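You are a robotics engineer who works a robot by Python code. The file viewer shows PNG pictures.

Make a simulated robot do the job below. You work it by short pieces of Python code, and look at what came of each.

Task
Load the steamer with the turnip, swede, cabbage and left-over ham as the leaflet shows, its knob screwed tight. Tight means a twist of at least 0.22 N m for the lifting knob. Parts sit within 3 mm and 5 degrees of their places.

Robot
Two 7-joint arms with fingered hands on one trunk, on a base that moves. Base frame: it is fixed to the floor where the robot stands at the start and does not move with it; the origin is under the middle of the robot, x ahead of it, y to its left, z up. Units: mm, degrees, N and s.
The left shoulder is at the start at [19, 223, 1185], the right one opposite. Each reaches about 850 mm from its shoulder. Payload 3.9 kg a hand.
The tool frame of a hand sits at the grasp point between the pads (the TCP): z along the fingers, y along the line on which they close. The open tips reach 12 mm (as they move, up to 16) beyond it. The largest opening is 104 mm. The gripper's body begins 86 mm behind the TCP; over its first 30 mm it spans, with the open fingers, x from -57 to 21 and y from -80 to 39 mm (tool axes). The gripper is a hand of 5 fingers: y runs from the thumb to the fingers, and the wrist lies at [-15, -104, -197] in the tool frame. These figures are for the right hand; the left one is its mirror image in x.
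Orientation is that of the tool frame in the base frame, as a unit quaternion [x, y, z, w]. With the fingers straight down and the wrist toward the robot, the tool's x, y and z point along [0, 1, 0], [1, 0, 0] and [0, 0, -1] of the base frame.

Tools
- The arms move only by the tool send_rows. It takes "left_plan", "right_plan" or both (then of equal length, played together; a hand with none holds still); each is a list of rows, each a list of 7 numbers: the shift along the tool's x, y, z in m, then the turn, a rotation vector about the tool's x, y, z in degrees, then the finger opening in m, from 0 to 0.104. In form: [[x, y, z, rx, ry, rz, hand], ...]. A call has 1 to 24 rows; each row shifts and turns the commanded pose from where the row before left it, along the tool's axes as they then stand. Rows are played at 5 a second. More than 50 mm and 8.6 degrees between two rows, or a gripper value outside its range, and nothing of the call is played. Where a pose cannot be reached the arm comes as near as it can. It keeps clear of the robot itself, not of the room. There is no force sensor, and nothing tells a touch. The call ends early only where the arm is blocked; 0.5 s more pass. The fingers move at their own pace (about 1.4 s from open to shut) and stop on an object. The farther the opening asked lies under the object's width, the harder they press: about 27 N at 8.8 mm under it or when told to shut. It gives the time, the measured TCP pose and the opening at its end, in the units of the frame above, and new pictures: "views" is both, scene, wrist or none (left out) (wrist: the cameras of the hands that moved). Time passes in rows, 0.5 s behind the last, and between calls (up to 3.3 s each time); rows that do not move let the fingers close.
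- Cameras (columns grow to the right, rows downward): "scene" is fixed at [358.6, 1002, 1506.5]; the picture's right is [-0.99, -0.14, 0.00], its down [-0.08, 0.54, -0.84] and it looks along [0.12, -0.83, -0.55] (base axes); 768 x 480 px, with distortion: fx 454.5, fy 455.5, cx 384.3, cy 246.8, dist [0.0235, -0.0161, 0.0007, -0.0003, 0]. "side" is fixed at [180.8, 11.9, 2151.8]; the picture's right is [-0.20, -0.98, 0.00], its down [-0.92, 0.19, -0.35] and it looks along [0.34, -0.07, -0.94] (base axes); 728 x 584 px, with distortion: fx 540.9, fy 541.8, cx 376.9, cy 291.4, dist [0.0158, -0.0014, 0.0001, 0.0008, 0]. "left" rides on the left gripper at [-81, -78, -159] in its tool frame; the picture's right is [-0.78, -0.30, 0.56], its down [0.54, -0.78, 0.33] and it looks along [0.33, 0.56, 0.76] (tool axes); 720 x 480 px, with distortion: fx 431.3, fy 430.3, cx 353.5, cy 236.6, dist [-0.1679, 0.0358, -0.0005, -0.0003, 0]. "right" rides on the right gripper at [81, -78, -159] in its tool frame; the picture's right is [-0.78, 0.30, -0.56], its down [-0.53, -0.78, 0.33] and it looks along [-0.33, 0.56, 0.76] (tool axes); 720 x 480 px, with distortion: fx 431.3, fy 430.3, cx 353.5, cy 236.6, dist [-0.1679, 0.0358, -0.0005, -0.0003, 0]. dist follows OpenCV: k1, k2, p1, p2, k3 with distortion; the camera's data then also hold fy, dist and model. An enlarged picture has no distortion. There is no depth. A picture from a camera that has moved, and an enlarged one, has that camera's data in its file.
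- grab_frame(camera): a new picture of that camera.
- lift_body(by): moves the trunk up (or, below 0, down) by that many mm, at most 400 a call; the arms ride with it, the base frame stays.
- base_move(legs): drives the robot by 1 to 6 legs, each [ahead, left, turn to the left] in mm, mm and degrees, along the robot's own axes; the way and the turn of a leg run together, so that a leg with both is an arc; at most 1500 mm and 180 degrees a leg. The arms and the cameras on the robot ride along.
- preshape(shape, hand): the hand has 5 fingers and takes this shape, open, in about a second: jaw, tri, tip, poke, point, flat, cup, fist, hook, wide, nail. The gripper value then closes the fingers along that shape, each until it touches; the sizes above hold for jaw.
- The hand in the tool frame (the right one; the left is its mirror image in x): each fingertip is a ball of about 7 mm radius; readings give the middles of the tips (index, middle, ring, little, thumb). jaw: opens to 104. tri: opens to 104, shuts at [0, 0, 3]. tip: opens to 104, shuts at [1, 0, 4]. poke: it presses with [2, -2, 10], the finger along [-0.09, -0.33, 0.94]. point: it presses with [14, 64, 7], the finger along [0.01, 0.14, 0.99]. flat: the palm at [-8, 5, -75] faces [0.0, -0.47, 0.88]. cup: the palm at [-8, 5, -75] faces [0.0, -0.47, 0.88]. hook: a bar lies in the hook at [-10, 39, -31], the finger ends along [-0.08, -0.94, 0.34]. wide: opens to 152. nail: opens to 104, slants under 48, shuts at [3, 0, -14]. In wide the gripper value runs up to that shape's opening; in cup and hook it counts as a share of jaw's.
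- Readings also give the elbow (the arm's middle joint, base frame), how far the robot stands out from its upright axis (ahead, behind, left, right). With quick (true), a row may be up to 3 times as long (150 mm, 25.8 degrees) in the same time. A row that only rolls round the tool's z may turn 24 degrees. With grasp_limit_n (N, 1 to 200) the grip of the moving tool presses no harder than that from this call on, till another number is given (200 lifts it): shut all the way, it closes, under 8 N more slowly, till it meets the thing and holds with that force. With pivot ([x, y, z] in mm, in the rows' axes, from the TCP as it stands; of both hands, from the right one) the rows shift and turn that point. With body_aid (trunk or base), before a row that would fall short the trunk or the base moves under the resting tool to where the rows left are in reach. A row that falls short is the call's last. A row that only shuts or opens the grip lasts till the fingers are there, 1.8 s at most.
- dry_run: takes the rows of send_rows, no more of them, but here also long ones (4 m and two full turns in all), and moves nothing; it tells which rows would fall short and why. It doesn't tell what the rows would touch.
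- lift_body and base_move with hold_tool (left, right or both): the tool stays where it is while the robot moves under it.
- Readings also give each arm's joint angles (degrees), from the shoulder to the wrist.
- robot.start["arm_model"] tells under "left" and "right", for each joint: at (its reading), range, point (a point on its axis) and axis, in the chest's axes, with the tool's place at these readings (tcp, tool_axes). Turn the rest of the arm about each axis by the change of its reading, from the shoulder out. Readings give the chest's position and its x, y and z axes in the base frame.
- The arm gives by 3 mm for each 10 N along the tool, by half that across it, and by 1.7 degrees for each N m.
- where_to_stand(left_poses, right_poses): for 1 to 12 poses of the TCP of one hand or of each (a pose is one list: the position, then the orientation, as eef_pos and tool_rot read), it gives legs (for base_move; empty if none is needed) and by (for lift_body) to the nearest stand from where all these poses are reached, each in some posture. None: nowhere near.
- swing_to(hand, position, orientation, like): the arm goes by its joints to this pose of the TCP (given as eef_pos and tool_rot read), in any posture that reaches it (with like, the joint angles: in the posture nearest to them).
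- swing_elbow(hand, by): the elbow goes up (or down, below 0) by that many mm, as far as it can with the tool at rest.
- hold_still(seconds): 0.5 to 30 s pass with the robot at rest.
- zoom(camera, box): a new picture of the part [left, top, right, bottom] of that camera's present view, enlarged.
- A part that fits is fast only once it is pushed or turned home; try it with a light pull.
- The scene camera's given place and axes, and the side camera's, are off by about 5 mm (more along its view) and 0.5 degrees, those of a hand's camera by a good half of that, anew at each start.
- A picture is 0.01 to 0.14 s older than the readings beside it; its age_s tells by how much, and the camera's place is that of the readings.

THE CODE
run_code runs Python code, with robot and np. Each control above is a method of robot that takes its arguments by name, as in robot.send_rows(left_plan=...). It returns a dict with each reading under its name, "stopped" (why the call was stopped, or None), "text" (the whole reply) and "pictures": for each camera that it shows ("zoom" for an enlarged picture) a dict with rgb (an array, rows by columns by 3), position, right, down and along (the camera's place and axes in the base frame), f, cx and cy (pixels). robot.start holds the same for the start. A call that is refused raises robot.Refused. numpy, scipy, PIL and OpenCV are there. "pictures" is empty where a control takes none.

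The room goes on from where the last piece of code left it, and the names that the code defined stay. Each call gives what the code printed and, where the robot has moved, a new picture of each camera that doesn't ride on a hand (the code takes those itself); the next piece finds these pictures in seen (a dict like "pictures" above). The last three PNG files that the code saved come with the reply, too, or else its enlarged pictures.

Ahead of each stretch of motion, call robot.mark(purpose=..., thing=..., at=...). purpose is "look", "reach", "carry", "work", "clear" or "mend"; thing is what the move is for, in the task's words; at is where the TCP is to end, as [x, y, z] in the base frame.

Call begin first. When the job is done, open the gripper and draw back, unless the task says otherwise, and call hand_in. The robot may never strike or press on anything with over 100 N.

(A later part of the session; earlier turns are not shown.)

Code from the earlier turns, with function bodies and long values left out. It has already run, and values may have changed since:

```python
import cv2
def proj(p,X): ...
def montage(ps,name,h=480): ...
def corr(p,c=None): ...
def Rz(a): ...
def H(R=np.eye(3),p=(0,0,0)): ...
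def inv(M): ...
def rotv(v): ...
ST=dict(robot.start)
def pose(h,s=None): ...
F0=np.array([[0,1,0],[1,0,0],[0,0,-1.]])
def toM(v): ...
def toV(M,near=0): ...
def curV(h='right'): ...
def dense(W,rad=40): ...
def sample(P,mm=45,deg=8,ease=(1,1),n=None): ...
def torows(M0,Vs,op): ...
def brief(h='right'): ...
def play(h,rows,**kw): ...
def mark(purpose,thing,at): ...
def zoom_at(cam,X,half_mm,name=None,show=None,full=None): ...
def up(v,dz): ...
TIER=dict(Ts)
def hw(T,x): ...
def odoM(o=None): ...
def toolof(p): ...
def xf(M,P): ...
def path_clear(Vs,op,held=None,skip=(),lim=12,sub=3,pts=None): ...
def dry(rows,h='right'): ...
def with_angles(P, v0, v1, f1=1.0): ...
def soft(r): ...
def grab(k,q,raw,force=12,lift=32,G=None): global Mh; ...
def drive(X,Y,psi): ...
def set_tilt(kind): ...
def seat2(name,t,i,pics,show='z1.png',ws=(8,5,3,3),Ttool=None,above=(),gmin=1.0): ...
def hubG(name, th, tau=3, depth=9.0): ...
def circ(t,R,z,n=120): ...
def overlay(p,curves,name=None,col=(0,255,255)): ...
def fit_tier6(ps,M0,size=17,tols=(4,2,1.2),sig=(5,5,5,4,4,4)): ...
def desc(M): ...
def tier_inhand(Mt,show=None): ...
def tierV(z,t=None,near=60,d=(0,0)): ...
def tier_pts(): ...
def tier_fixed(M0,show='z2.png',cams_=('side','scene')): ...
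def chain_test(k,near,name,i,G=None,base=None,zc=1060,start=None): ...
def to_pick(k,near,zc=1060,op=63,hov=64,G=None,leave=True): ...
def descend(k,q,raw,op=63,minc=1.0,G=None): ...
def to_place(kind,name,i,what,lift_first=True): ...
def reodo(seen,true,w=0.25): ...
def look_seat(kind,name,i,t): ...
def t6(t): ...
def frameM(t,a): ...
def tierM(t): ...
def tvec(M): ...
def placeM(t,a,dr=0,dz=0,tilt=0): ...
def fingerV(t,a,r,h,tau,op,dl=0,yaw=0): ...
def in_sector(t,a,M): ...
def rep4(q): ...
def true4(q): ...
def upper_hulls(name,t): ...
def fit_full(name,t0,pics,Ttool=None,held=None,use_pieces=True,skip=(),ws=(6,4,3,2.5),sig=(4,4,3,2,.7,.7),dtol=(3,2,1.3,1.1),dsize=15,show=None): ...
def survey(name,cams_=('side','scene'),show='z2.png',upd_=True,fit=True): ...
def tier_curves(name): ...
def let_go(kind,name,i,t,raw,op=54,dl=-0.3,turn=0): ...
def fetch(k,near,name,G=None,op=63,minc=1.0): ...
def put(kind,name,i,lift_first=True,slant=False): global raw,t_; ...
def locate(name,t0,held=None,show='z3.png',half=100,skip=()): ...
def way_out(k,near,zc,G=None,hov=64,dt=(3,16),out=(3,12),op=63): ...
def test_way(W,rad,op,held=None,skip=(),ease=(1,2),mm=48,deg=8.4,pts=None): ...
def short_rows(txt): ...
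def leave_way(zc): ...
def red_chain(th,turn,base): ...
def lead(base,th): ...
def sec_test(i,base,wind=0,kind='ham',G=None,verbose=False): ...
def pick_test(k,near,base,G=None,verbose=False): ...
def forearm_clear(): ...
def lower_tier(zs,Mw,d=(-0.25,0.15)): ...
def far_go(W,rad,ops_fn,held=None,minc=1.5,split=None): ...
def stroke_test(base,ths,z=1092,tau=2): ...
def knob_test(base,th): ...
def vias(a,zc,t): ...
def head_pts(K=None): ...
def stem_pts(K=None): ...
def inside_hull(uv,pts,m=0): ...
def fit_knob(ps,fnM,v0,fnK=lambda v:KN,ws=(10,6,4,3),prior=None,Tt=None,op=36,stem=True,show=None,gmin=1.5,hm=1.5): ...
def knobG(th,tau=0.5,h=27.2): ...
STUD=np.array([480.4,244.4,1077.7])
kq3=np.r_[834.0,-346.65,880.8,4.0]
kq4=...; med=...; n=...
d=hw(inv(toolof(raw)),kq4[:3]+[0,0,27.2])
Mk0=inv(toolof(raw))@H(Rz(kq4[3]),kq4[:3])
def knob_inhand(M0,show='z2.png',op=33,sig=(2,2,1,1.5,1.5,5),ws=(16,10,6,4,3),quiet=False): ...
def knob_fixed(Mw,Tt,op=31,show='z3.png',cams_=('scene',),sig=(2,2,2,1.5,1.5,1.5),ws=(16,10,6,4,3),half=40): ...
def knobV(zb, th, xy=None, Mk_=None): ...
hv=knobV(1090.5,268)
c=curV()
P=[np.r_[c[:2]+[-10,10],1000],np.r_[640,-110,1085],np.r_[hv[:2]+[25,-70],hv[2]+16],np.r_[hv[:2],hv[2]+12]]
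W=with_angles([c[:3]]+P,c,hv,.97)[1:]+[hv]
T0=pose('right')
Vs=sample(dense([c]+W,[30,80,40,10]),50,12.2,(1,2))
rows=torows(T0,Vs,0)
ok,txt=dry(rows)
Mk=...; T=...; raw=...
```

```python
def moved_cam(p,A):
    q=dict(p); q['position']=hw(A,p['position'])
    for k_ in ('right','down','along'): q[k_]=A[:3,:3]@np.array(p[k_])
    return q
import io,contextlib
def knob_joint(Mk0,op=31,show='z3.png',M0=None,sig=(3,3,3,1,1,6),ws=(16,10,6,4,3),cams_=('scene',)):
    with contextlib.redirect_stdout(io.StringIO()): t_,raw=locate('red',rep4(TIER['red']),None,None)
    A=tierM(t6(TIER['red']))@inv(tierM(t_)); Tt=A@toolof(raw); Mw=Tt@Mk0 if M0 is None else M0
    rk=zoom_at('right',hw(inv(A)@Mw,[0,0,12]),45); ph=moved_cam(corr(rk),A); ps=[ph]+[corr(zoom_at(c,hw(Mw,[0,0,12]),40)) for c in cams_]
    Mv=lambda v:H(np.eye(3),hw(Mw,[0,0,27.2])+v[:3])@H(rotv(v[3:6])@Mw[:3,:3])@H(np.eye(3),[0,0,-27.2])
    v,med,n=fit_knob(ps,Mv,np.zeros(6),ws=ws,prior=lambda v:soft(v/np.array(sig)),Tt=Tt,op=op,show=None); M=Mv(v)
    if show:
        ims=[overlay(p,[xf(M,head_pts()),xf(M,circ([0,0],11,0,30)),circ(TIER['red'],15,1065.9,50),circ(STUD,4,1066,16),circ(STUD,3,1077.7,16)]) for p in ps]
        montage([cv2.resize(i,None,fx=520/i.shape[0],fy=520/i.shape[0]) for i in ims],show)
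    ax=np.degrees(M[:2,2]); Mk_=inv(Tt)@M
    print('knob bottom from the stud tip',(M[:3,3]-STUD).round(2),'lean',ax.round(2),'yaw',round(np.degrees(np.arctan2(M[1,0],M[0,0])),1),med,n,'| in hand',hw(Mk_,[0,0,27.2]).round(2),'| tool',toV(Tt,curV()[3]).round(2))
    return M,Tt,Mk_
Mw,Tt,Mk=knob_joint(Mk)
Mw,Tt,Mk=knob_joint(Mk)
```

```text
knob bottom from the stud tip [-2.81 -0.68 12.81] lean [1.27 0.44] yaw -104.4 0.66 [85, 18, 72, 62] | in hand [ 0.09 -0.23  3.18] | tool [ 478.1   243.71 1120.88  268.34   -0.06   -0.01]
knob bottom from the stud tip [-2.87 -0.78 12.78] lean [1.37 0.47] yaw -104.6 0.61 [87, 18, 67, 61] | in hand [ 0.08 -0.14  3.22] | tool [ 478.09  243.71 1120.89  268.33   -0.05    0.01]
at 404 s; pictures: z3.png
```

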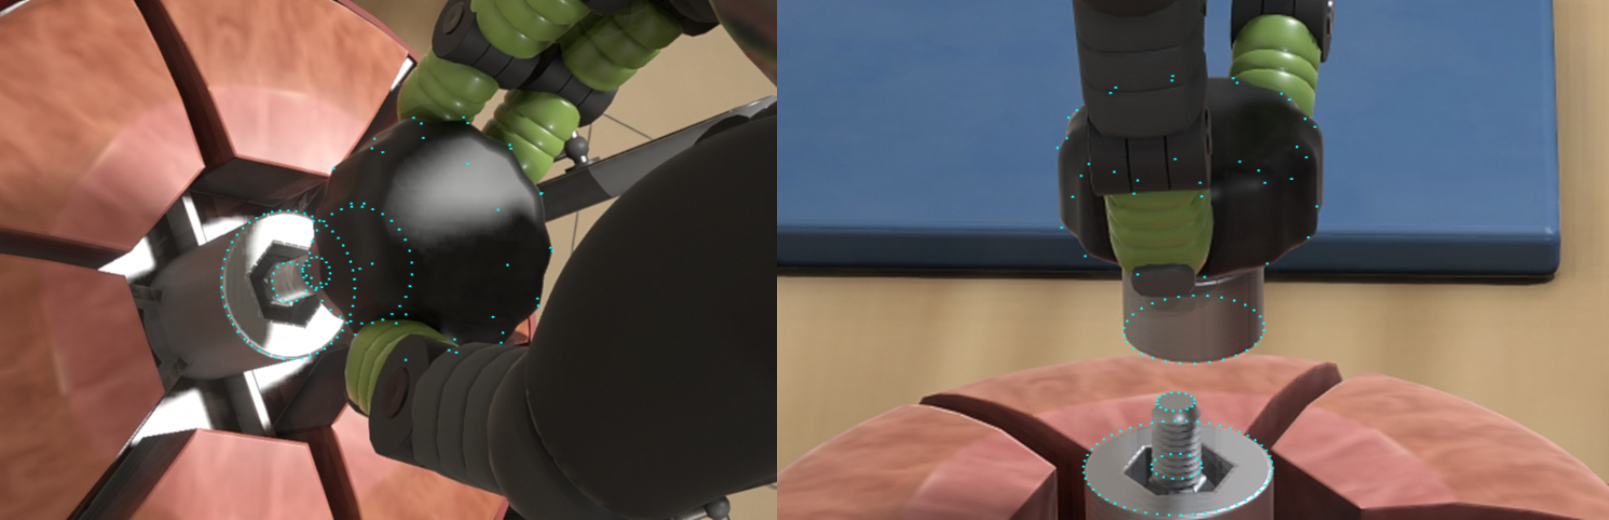

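```python
def shift_rows(Tt,ds,op=0):
    v=toV(Tt,curV()[3]); return torows(Tt,[v+np.r_[d,0,0,0] for d in ds],op)
Mk=H(np.eye(3),hw(Mk,[0,0,0]))@H(F0.T@Rz(toV(inv(Mk),0)[3]*-1)@np.eye(3)) if False else Mk
play('right',shift_rows(Tt,[[2.0,0.5,-5],[2.85,0.72,-9],[2.85,0.72,-10.8]])); brief()
Mw,Tt,Mk=knob_joint(Mk); Ms=knob_fixed(Mw,Tt,show=None)
```

```text
t=405.3 right V [ 480.8  244.4 1109.8  268.5    0.2    0.3] open 30.6 q [110, 17, -113, 79, 120, -114, -168] elbow [504.0, 51.0, 1366.0] stopped None
knob bottom from the stud tip [-0.59  0.31  1.83] lean [0.68 0.43] yaw -104.3 0.66 [90, 16, 59, 60] | in hand [-0.27  0.03  3.29] | tool [ 480.41  244.94 1110.01  268.35   -0.13    0.01]
fixed: change [-0.37  0.38  0.37  0.41 -0.63  0.51] 0.36 [70, 59] bottom [ 479.74  245.29 1079.9 ] axis [0. 0. 1.]
at 405 s; pictures: scene, side, z3.png
```

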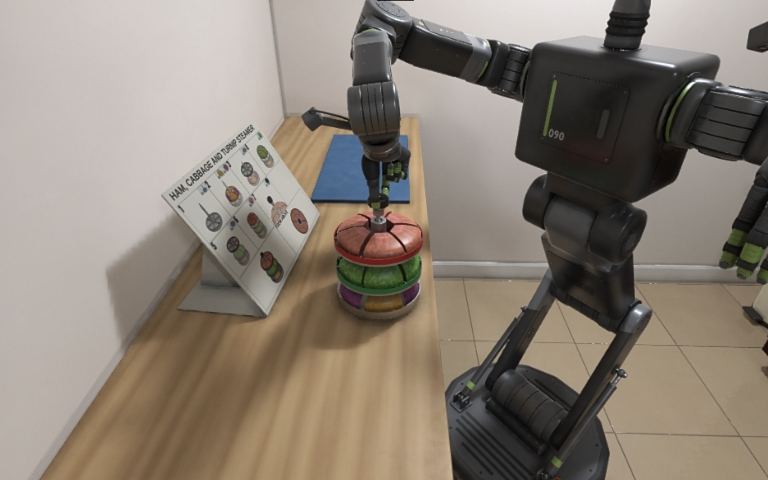

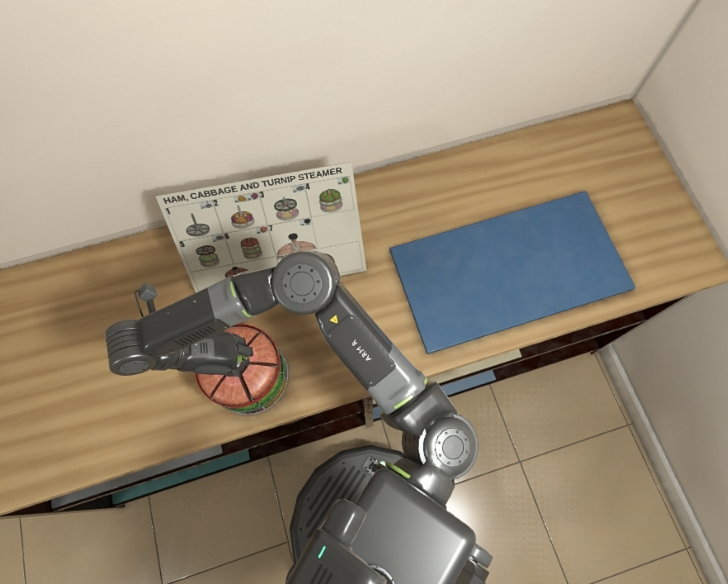

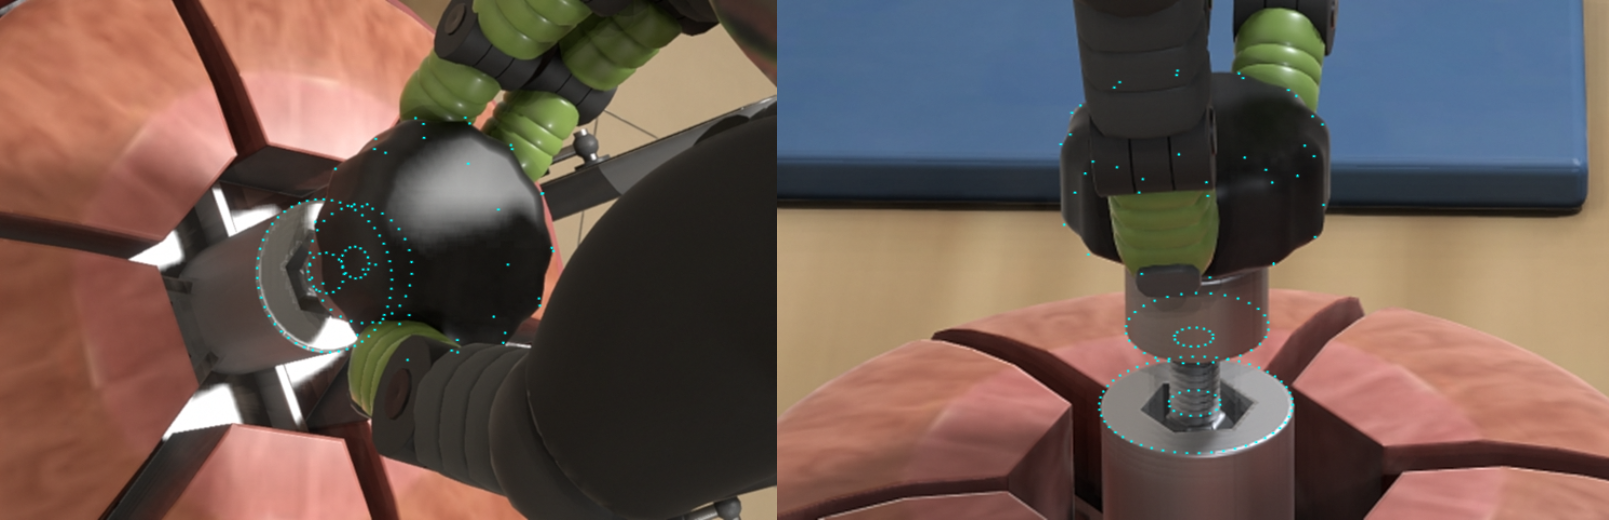

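```python
play('right',shift_rows(Tt,[[0.55,-0.3,-1.2],[0.55,-0.3,-3.2],[0.55,-0.3,-5.0]])); brief()
Mw,Tt,Mk=knob_joint(Mk); Ms=knob_fixed(Mw,Tt,show=None)
```

```text
t=406.2 right V [ 483.6  242.8 1105.3  268.4    0.2    0.3] open 30.6 q [109, 17, -114, 79, 119, -113, -168] elbow [505.0, 49.0, 1365.0] stopped None
knob bottom from the stud tip [ 0.54  0.17 -2.72] lean [ 0.72 -0.05] yaw -102.8 0.83 [94, 20, 63, 60] | in hand [-0.3   0.02  3.24] | tool [ 481.59  244.56 1105.41  268.35   -0.04    0.06]
fixed: change [-0.39  0.59  0.52 -0.06 -0.52  0.04] 0.3 [63, 59] bottom [ 480.8   245.13 1075.5 ] axis [0. 0. 1.]
at 406 s; pictures: scene, side, z3.png
```

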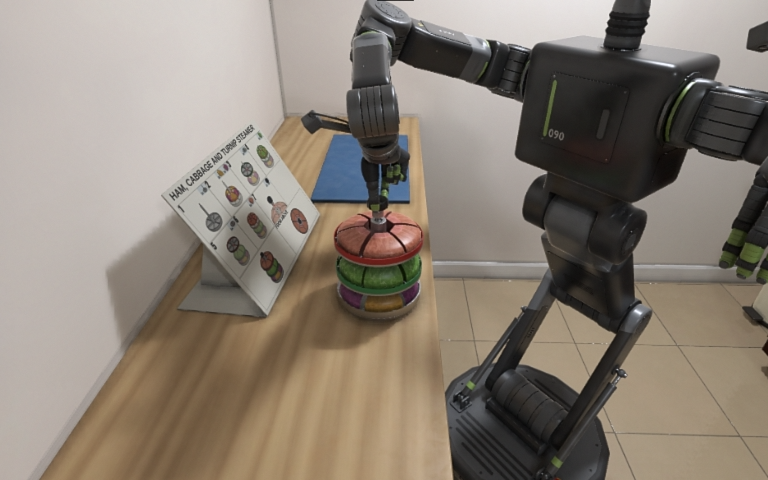

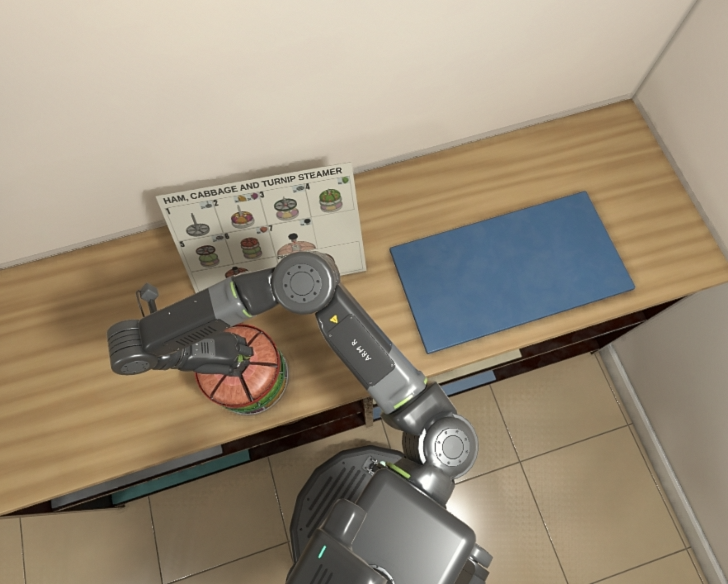

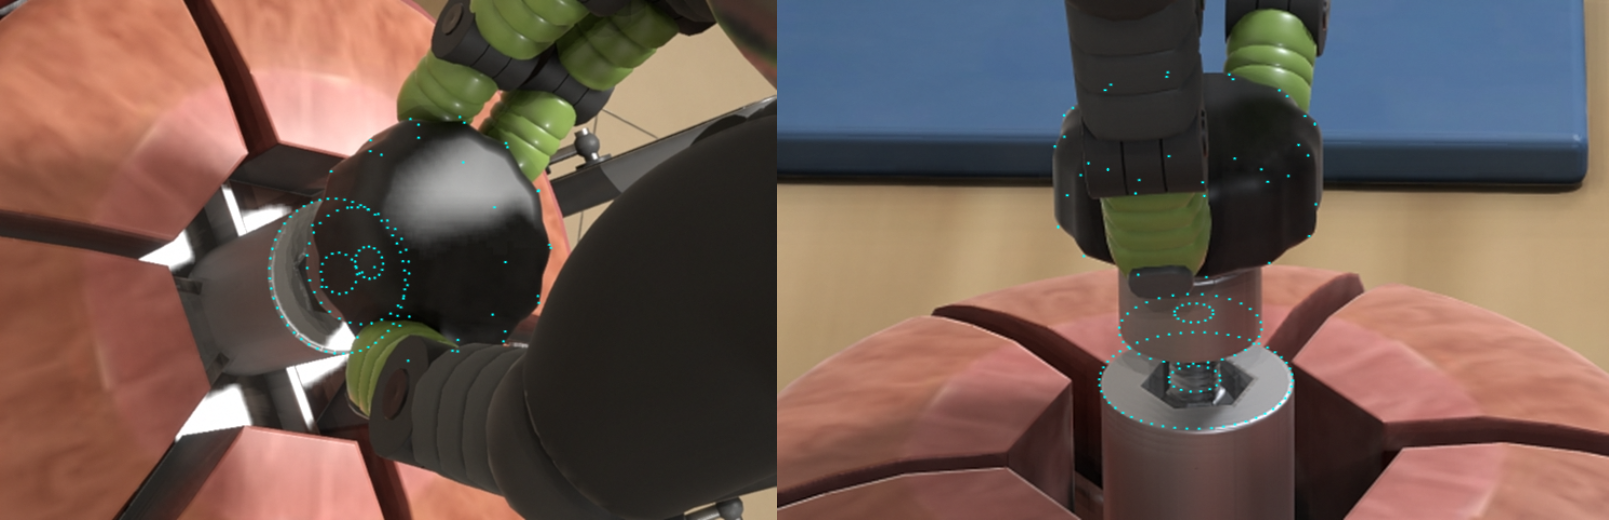

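```python
play('right',shift_rows(Tt,[[-0.4,-0.1,-1.2],[-0.5,-0.15,-2.4]])); brief()
Mw,Tt,Mk=knob_joint(Mk); Ms=knob_fixed(Mw,Tt,show=None)
```

```text
t=406.8 right V [ 481.5  242.7 1100.7  268.4    0.2    0.3] open 30.6 q [109, 17, -114, 79, 119, -113, -167] elbow [503.0, 49.0, 1363.0] stopped None
knob bottom from the stud tip [ 0.06  0.1  -5.97] lean [ 0.1  -0.16] yaw -102.4 0.72 [95, 20, 60, 60] | in hand [-0.13  0.04  3.06] | tool [ 480.62  244.46 1101.99  268.34   -0.04    0.11]
fixed: change [-0.23  0.43  0.31  0.07 -0.5  -0.45] 0.27 [56, 59] bottom [ 480.46  244.97 1072.04] axis [-0.01 -0.    1.  ]
at 407 s; pictures: scene, side, z3.png
```

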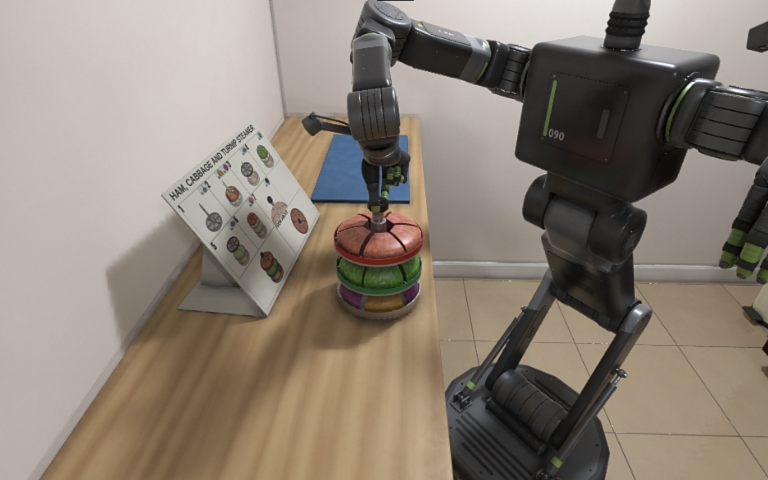

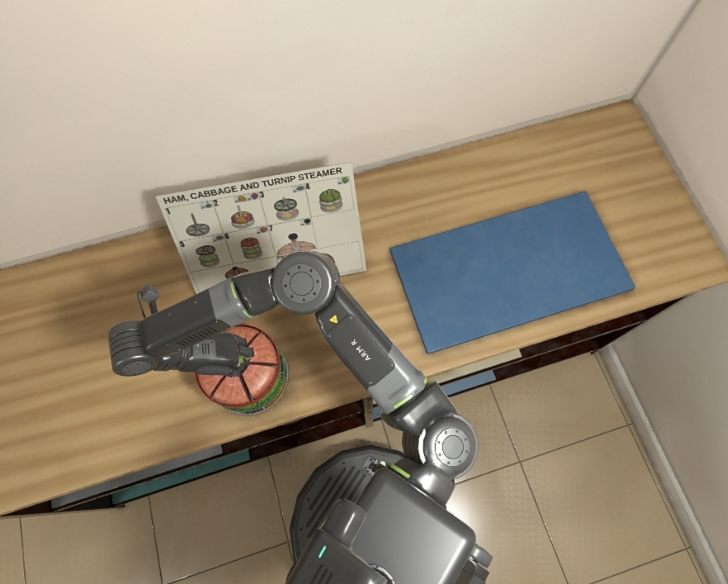

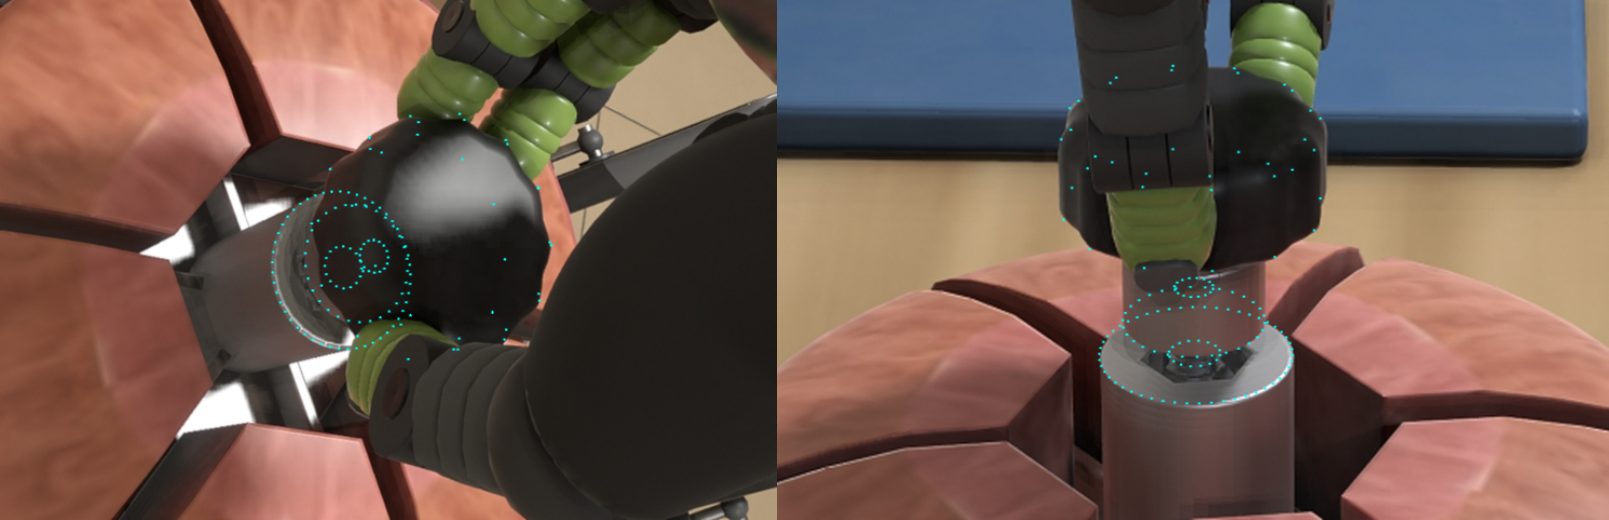

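```python
play('right',shift_rows(Tt,[[0,0,-1.5],[0,0,-3.0]])); brief()
Mw,Tt,Mk=knob_joint(Mk); Ms=knob_fixed(Mw,Tt,show=None)
```

```text
t=407.5 right V [ 481.8  243.1 1101.8  268.4    0.2    0.3] open 30.6 q [109, 17, -114, 79, 119, -113, -167] elbow [506.0, 52.0, 1359.0] stopped None
knob bottom from the stud tip [ 0.05 -0.52 -7.46] lean [0.45 0.33] yaw -102.5 0.66 [93, 13, 57, 59] | in hand [-0.22  0.24  3.3 ] | tool [ 480.88  244.27 1100.74  268.34   -0.04    0.12]
fixed: change [-0.55  1.16  0.81  0.36 -0.65 -0.77] 0.26 [54, 59] bottom [ 480.21  245.22 1071.05] axis [-0. -0.  1.]
at 408 s; pictures: scene, side, z3.png
```

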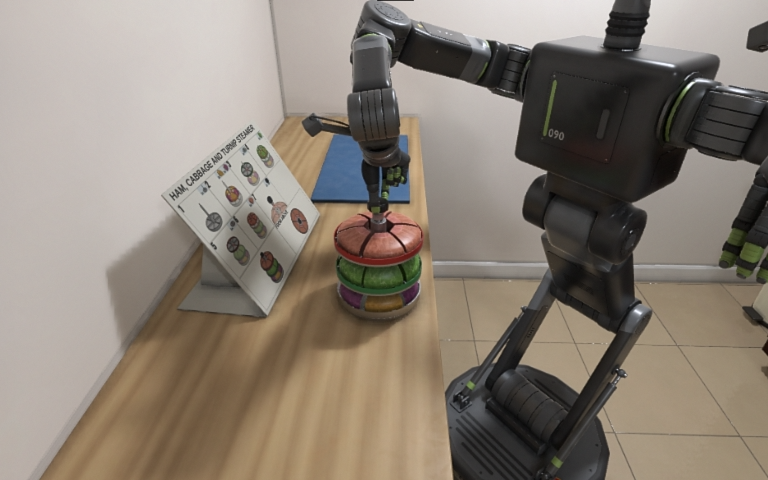

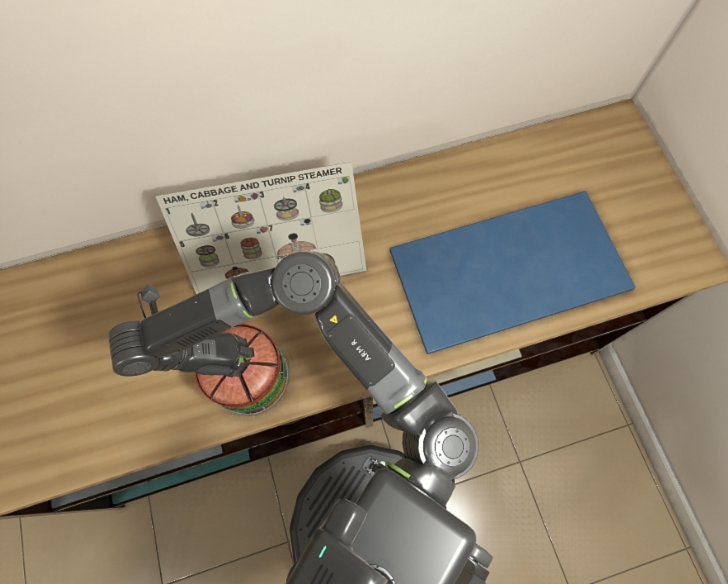

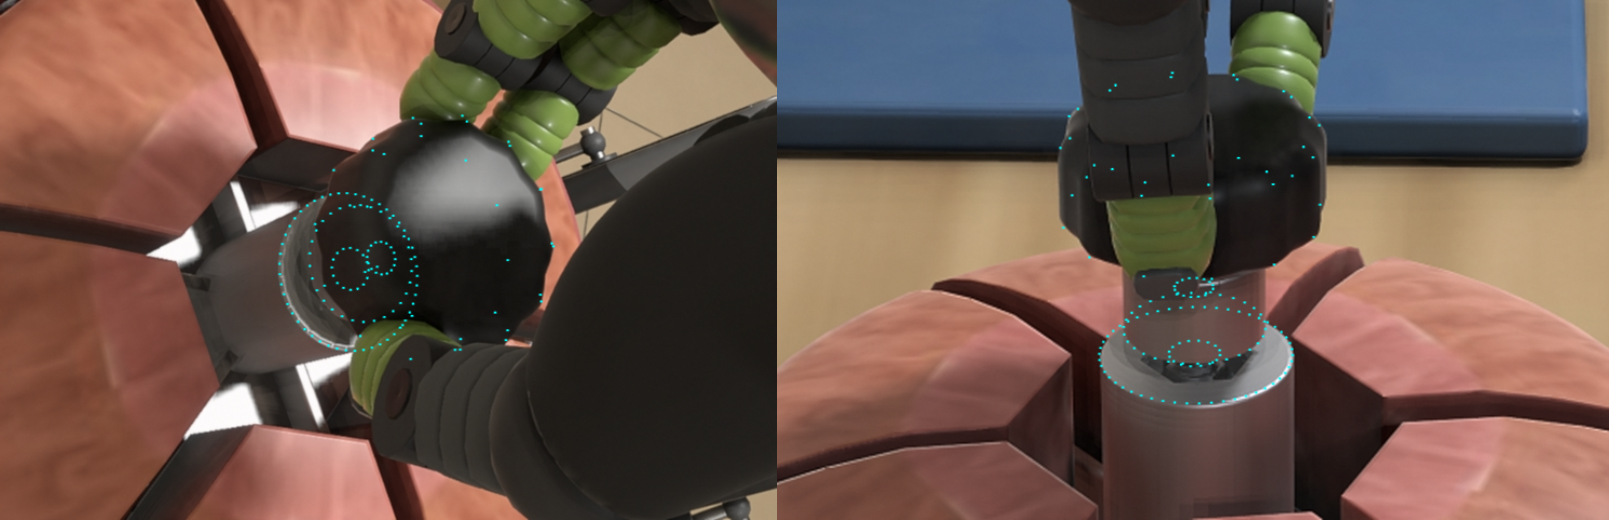

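```python
def roll_rows(deg,op,step=13.2,ease=0.5):
    n=int(np.ceil(abs(deg)/step+2*(1-ease))); w=np.ones(n); w[0]=w[-1]=ease; w*=deg/w.sum()
    return [[0,0,0,0,0,float(x),op/1000] for x in w]
rows=roll_rows(300,0); print(len(rows),dry(rows))
mark('work','lifting knob',curV())
ref_side=corr(zoom_at('side',[480,244,960],130)); ref_scene=corr(zoom_at('scene',[480,244,970],130))
if dry(rows)[0]:
    play('right',rows); brief()
    Mw,Tt,Mk=knob_joint(Mk); Ms=knob_fixed(Mw,Tt,show=None)
```

```text
24 (True, 'every row is in reach\nright fingertips at the last pose, as now bent (base frame): [[506.0, 240.0, 1095.0], [496.0, 224.0, 1095.0], [465.0, 224.0, 1165.0], [458.0, 214.0, 1170.0], [462.0, 255.0, 1096.0]]')
t=412.7 right V [ 481.5  243.1 1101.7  -31.6   -0.5    0.4] open 28.8 q [118, 20, -119, 104, 95, -100, 152] elbow [494.0, 23.0, 1409.0] stopped None
knob bottom from the stud tip [-0.06  0.23 -8.04] lean [0.29 0.12] yaw -42.8 0.45 [88, 22, 82, 64] | in hand [ 0.07 -0.87  3.86] | tool [ 481.14  244.19 1100.72  -31.55   -0.59    0.08]
fixed: change [-0.16 -0.4  -0.22  0.01 -0.47  0.29] 0.33 [79, 64] bottom [ 480.4   244.24 1069.44] axis [-0.  0.  1.]
at 413 s; pictures: scene, side, z3.png
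```

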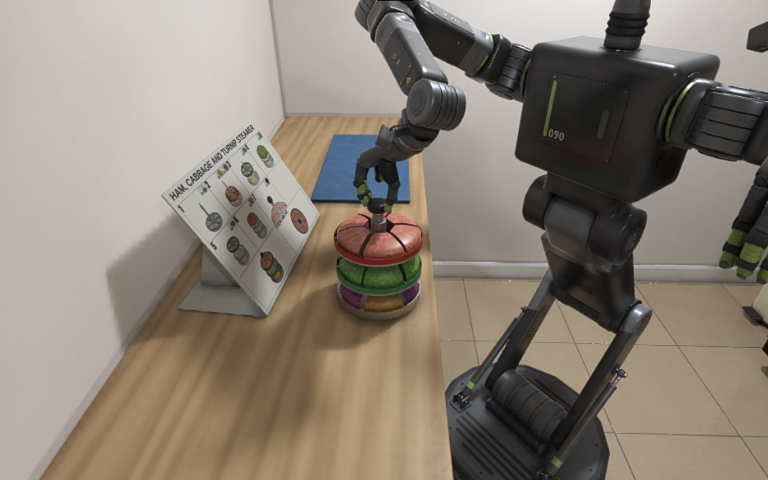

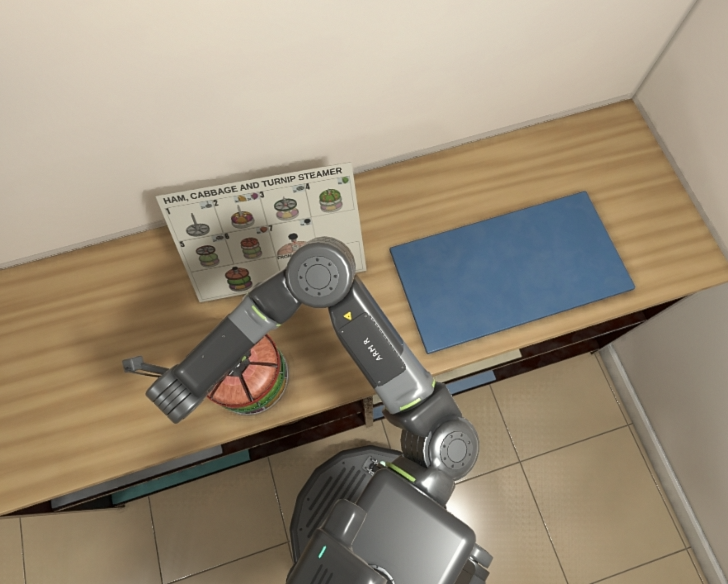

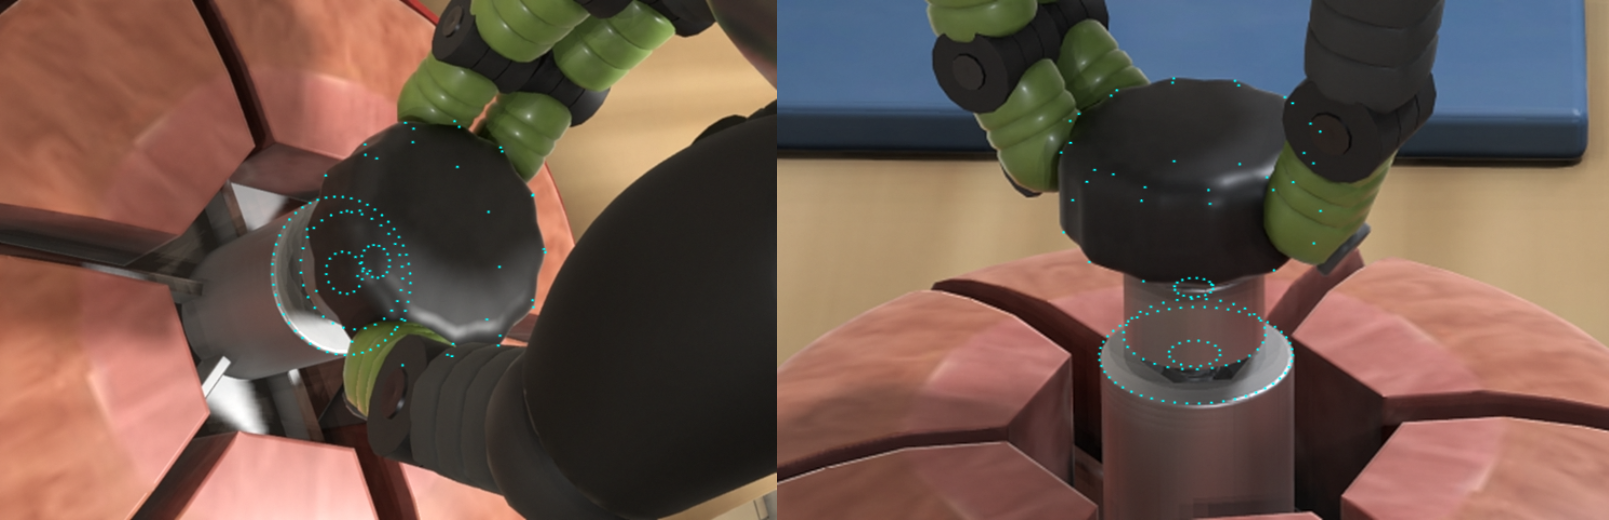

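```python
def knob_z(Tt,op,z0,show=None):
    p=corr(zoom_at('scene',[480.4,244.4,1082],40)); best=[]
    for yaw in (0,10,20):
        v,med,n=fit_knob([p],lambda v:H(Rz(v[2]),[STUD[0]+v[0],STUD[1],v[1]]),[0,z0,yaw],ws=(12,8,5,3),prior=lambda v:soft([v[0]/3]),Tt=Tt,op=op); best.append((med,v,n))
    med,v,n=min(best,key=lambda b:b[0])
    if show: fit_knob([p],lambda v:H(Rz(v[2]),[STUD[0]+v[0],STUD[1],v[1]]),v,ws=(3,),Tt=Tt,op=op,show=show)
    print(f'knob bottom z {v[1]:.2f} gap {v[1]-1065.9:.2f} x off {v[0]:.2f} yaw mod 30 {v[2]%30:.1f}',med,n); return v
def true_tool():
    with contextlib.redirect_stdout(io.StringIO()): t_,raw=locate('red',rep4(TIER['red']),None,None)
    return tierM(t6(TIER['red']))@inv(tierM(t_))@toolof(raw)
kz=knob_z(Tt,30,1069.6)
def wind_back(deg,dw,Tt,op=54):
    d=Tt[:3,:3].T@np.array(dw,float)/1000
    rows=[[0,0,0,0,0,0,op/1000],[d[0],d[1],d[2],0,0,-8,op/1000]]+roll_rows(-(deg-8),op,step=20.,ease=1.0)
    rows[-1][5]*=.5; rows.append(list(rows[-1]))
    ok,txt=dry(rows)
    if not ok: print(txt); raise RuntimeError
    play('right',rows); brief(); T=true_tool(); print('tool true',toV(T,curV()[3]).round(2)); return T
Tt=wind_back(296,[-0.6,0.1,-0.8],Tt); kz=knob_z(Tt,54,kz[1],'z1.png')
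```

```text
knob bottom z 1069.51 gap 3.61 x off -0.05 yaw mod 30 17.8 0.32 [79, 64]
t=417.8 right V [ 482.3  242.9 1098.5  264.4    0.1    0.3] open 53.8 q [106, 18, -111, 78, 118, -114, -163] elbow [508.0, 47.0, 1352.0] stopped None
tool true [ 480.95  244.29 1098.49  264.16    0.      0.1 ]
knob bottom z 1069.52 gap 3.62 x off -0.11 yaw mod 30 15.1 0.5 [49, 46]
at 418 s; pictures: scene, side, z1.png
```

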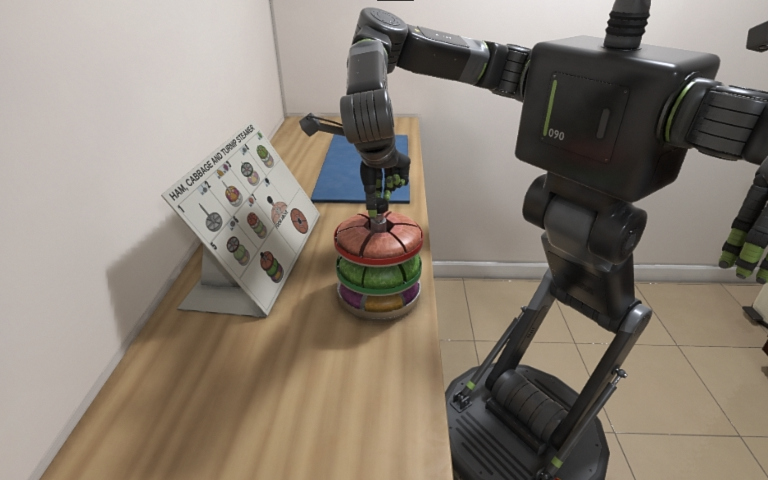

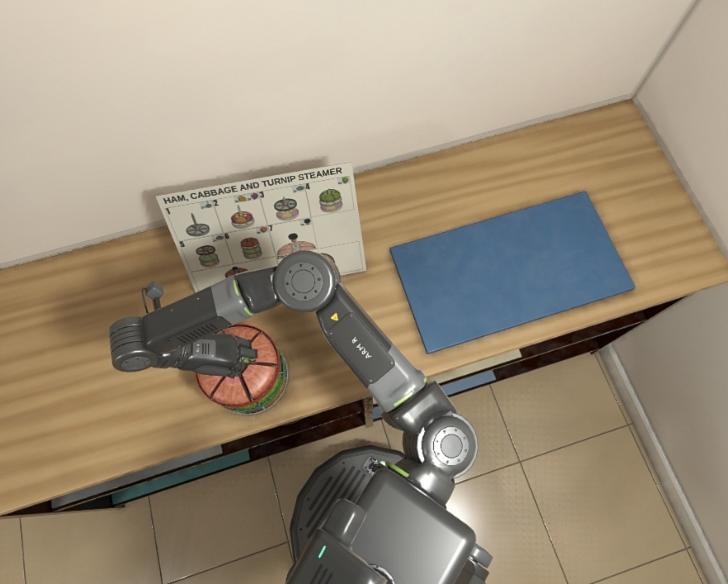

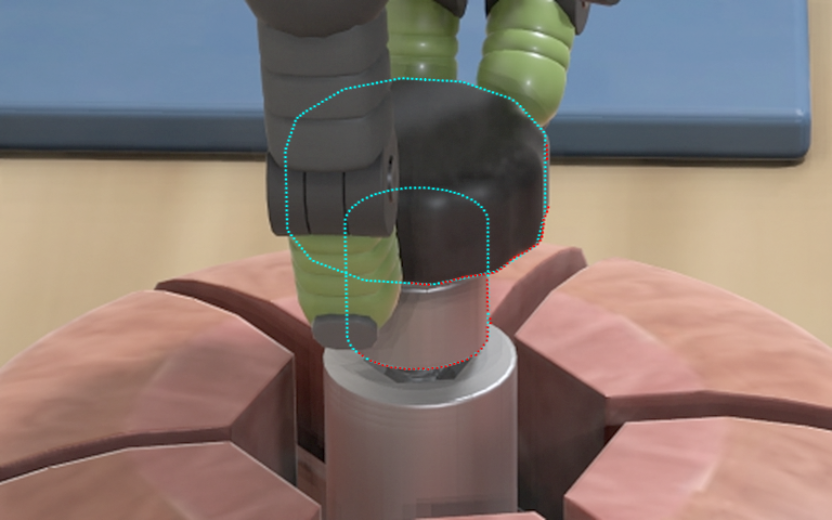

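```python
def stroke(deg,force=15,close=True,step=13.2):
    if close:
        play('right',[[0,0,0,0,0,0,0.]],grasp_limit_n=force); print('shut on',ST['right_opening'])
        if not 26<ST['right_opening']<40: raise RuntimeError('width')
    rows=roll_rows(deg,0,step); ok,txt=dry(rows)
    if not ok: print(txt); raise RuntimeError
    play('right',rows); brief(); T=true_tool(); print('tool true',toV(T,curV()[3]).round(2)); return T
Tt=stroke(300); kz=knob_z(Tt,30,kz[1]-1,'z1.png')
```

```text
shut on 30.0
t=424.9 right V [ 482.2  243.1 1098.4  -35.7   -0.3    0.8] open 30.8 q [118, 19, -119, 103, 96, -101, 155] elbow [496.0, 29.0, 1405.0] stopped None
tool true [ 480.75  244.24 1098.93  -35.86   -0.46    0.35]
knob bottom z 1068.47 gap 2.57 x off -0.05 yaw mod 30 20.0 0.27 [73, 64]
at 425 s; pictures: scene, side, z1.png
```

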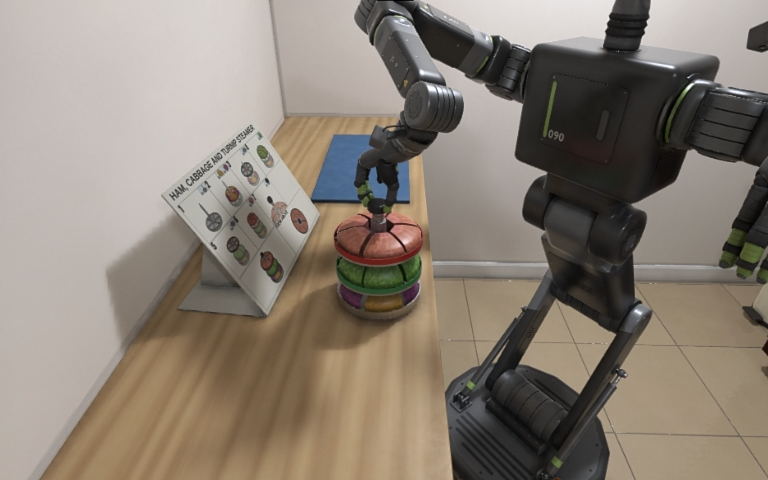

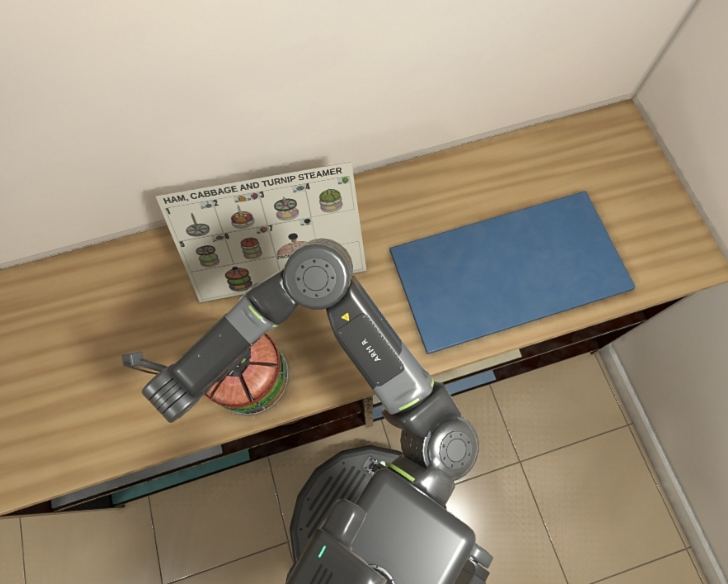

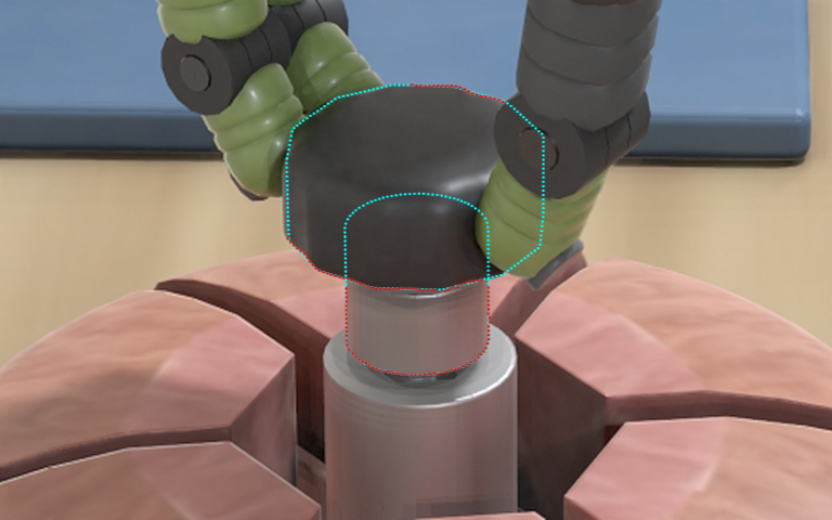

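```python
def stroke(deg,force=15,close=True,step=13.2,down=None):
    if close:
        play('right',[[0,0,0,0,0,0,0.]],grasp_limit_n=force); print('shut on',ST['right_opening'])
        if not 26<ST['right_opening']<40: raise RuntimeError('width')
    rows=roll_rows(deg,0,step); down=deg/360*1.25+0.3*deg/300 if down is None else down
    for r_ in rows: r_[2]=down/1000*r_[5]/deg
    ok,txt=dry(rows)
    if not ok: print(txt); raise RuntimeError
    try: play('right',rows)
    except robot.Refused as e: print('refused',str(e)[:120]); play('right',rows,quick=True)
    brief(); T=true_tool(); print('tool true',toV(T,curV()[3]).round(2)); return T
Tt=wind_back(300,[-0.4,0.1,-0.3],Tt); kz=knob_z(Tt,54,kz[1])
Tt=stroke(300); kz=knob_z(Tt,30,kz[1]-1,'z1.png')
```

```text
t=430.5 right V [ 480.7  243.5 1098.   264.5    0.5    0.7] open 53.6 q [107, 18, -111, 78, 119, -114, -163] elbow [509.0, 50.0, 1348.0] stopped None
tool true [ 480.2   244.75 1097.92  264.44    0.15    0.41]
knob bottom z 1068.52 gap 2.62 x off -0.16 yaw mod 30 14.8 0.42 [45, 43]
shut on 31.1
t=437.5 right V [ 480.8  242.2 1097.8  -35.2   -0.5    1. ] open 29.5 q [117, 20, -118, 103, 95, -101, 155] elbow [501.0, 29.0, 1399.0] stopped None
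tool true [ 480.1   243.3  1097.65  -35.36   -0.72    0.66]
knob bottom z 1067.41 gap 1.51 x off -0.05 yaw mod 30 21.2 0.37 [75, 60]
at 437 s; pictures: scene, side, z1.png
```

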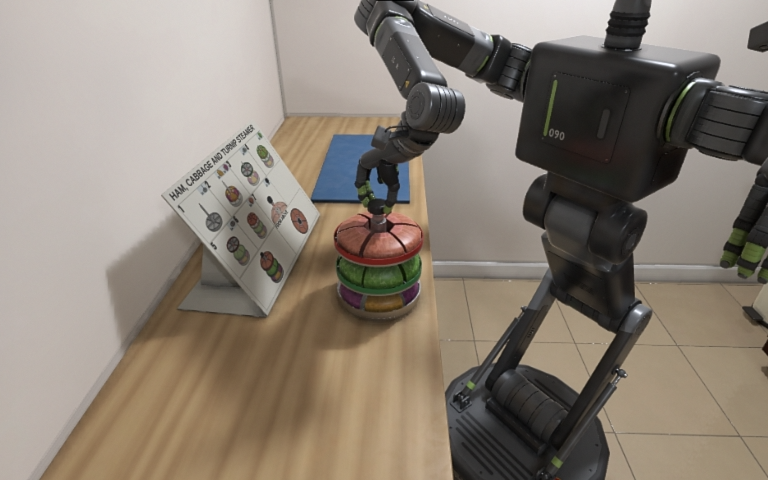

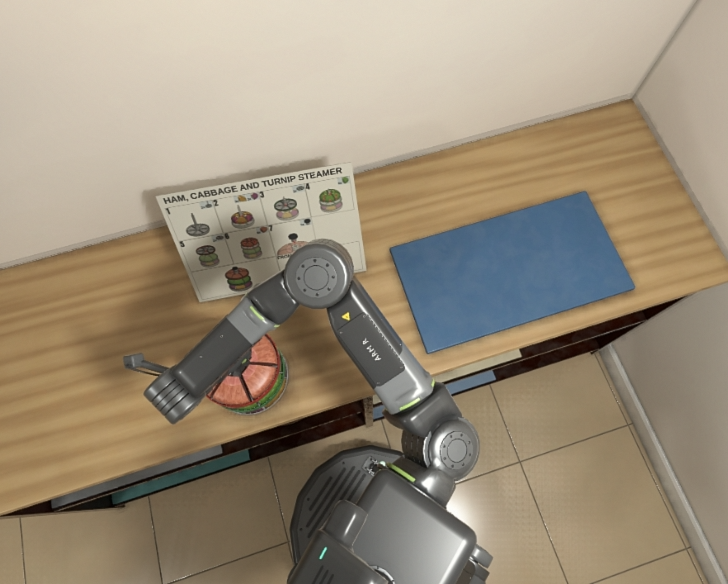

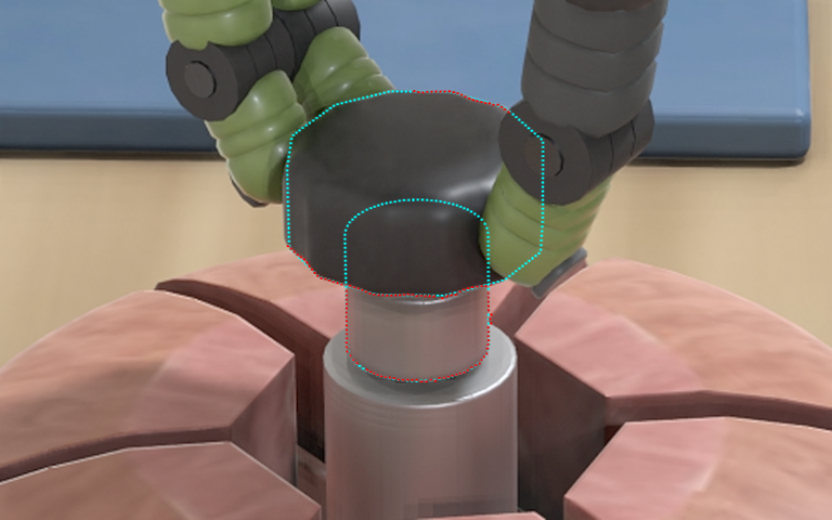

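```python
def wind_back(deg,Tt,z,op=54,xy=None):
    # open, and wind back to a level hand on the stud's axis at height z
    v=toV(Tt,curV()[3]); xy=STUD[:2] if xy is None else xy
    first=torows(Tt,[np.r_[xy,z,v[3]+7.5,v[4]*.3-.1,v[5]*.2]],op)
    rows=[[0,0,0,0,0,0,op/1000]]+first+roll_rows(-(deg-7.5),op,step=20.,ease=1.0)
    rows[-1][5]*=.5; rows.append(list(rows[-1]))
    ok,txt=dry(rows)
    if not ok: print(txt); raise RuntimeError
    play('right',rows); brief(); T=true_tool(); print('tool true',toV(T,curV()[3]).round(2)); return T
Tt=wind_back(300,Tt,1097.9); kz=knob_z(Tt,54,kz[1])
Tt=stroke(300,force=8); kz=knob_z(Tt,30,kz[1]-1,'z1.png')
def steamer_moved(show=None):
    out=[]
    for ref,cam,X in ((ref_scene,'scene',[480,244,970]),):
        p=corr(zoom_at(cam,X,130))
        if show: montage([ref['rgb'],p['rgb']],show)
        g0=cv2.cvtColor(ref['rgb'],cv2.COLOR_RGB2GRAY); g1=cv2.cvtColor(p['rgb'],cv2.COLOR_RGB2GRAY); b=TIER['base']; az=np.degrees(np.arctan2(p['position'][1]-b[1],p['position'][0]-b[0]))
        for nm_,r_,z_ in (('roots',80,b[2]+20),('cabbage',78,953.8+25),('ham',76,1021.9+20)):
            A=az+np.arange(-55,56,5.); X3=np.c_[b[0]+r_*np.cos(np.radians(A)),b[1]+r_*np.sin(np.radians(A)),np.full(len(A),z_)]
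            uv=proj(p,X3).astype(np.float32); uv1,st,err=cv2.calcOpticalFlowPyrLK(g0,g1,uv.reshape(-1,1,2),None,winSize=(25,21),maxLevel=3); d=(uv1.reshape(-1,2)-uv)
            J=(proj(p,xf(H(np.eye(3),b[:3])@H(Rz(1))@H(np.eye(3),-b[:3]),X3))-uv); ang=(d*J).sum(1)/(J*J).sum(1); out.append((nm_,round(float(np.median(ang[st[:,0]>0])),2)))
    print('turned since the knob was set on',out); return out
steamer_moved('z2.png')
```

```text
t=442.7 right V [ 482.4  245.  1096.2  264.6   -0.1   -0.5] open 54.2 q [107, 18, -113, 77, 120, -113, -165] elbow [507.0, 52.0, 1353.0] stopped None
tool true [ 480.3   245.48 1095.48  264.55   -0.34   -0.66]
knob bottom z 1067.54 gap 1.64 x off -0.27 yaw mod 30 13.5 0.6 [51, 41]
shut on 32.2
t=449.8 right V [ 481.4  242.9 1095.6  -35.2   -0.1    0.4] open 32.1 q [118, 19, -119, 102, 96, -100, 154] elbow [499.0, 28.0, 1401.0] stopped None
tool true [ 480.51  244.62 1095.62  -35.36   -0.27   -0.02]
knob bottom z 1066.38 gap 0.48 x off -0.07 yaw mod 30 24.4 0.4 [73, 57]
turned since the knob was set on [('roots', 0.01), ('cabbage', -0.0), ('ham', -0.01)]
at 450 s; pictures: scene, side, z1.png, z2.png
```

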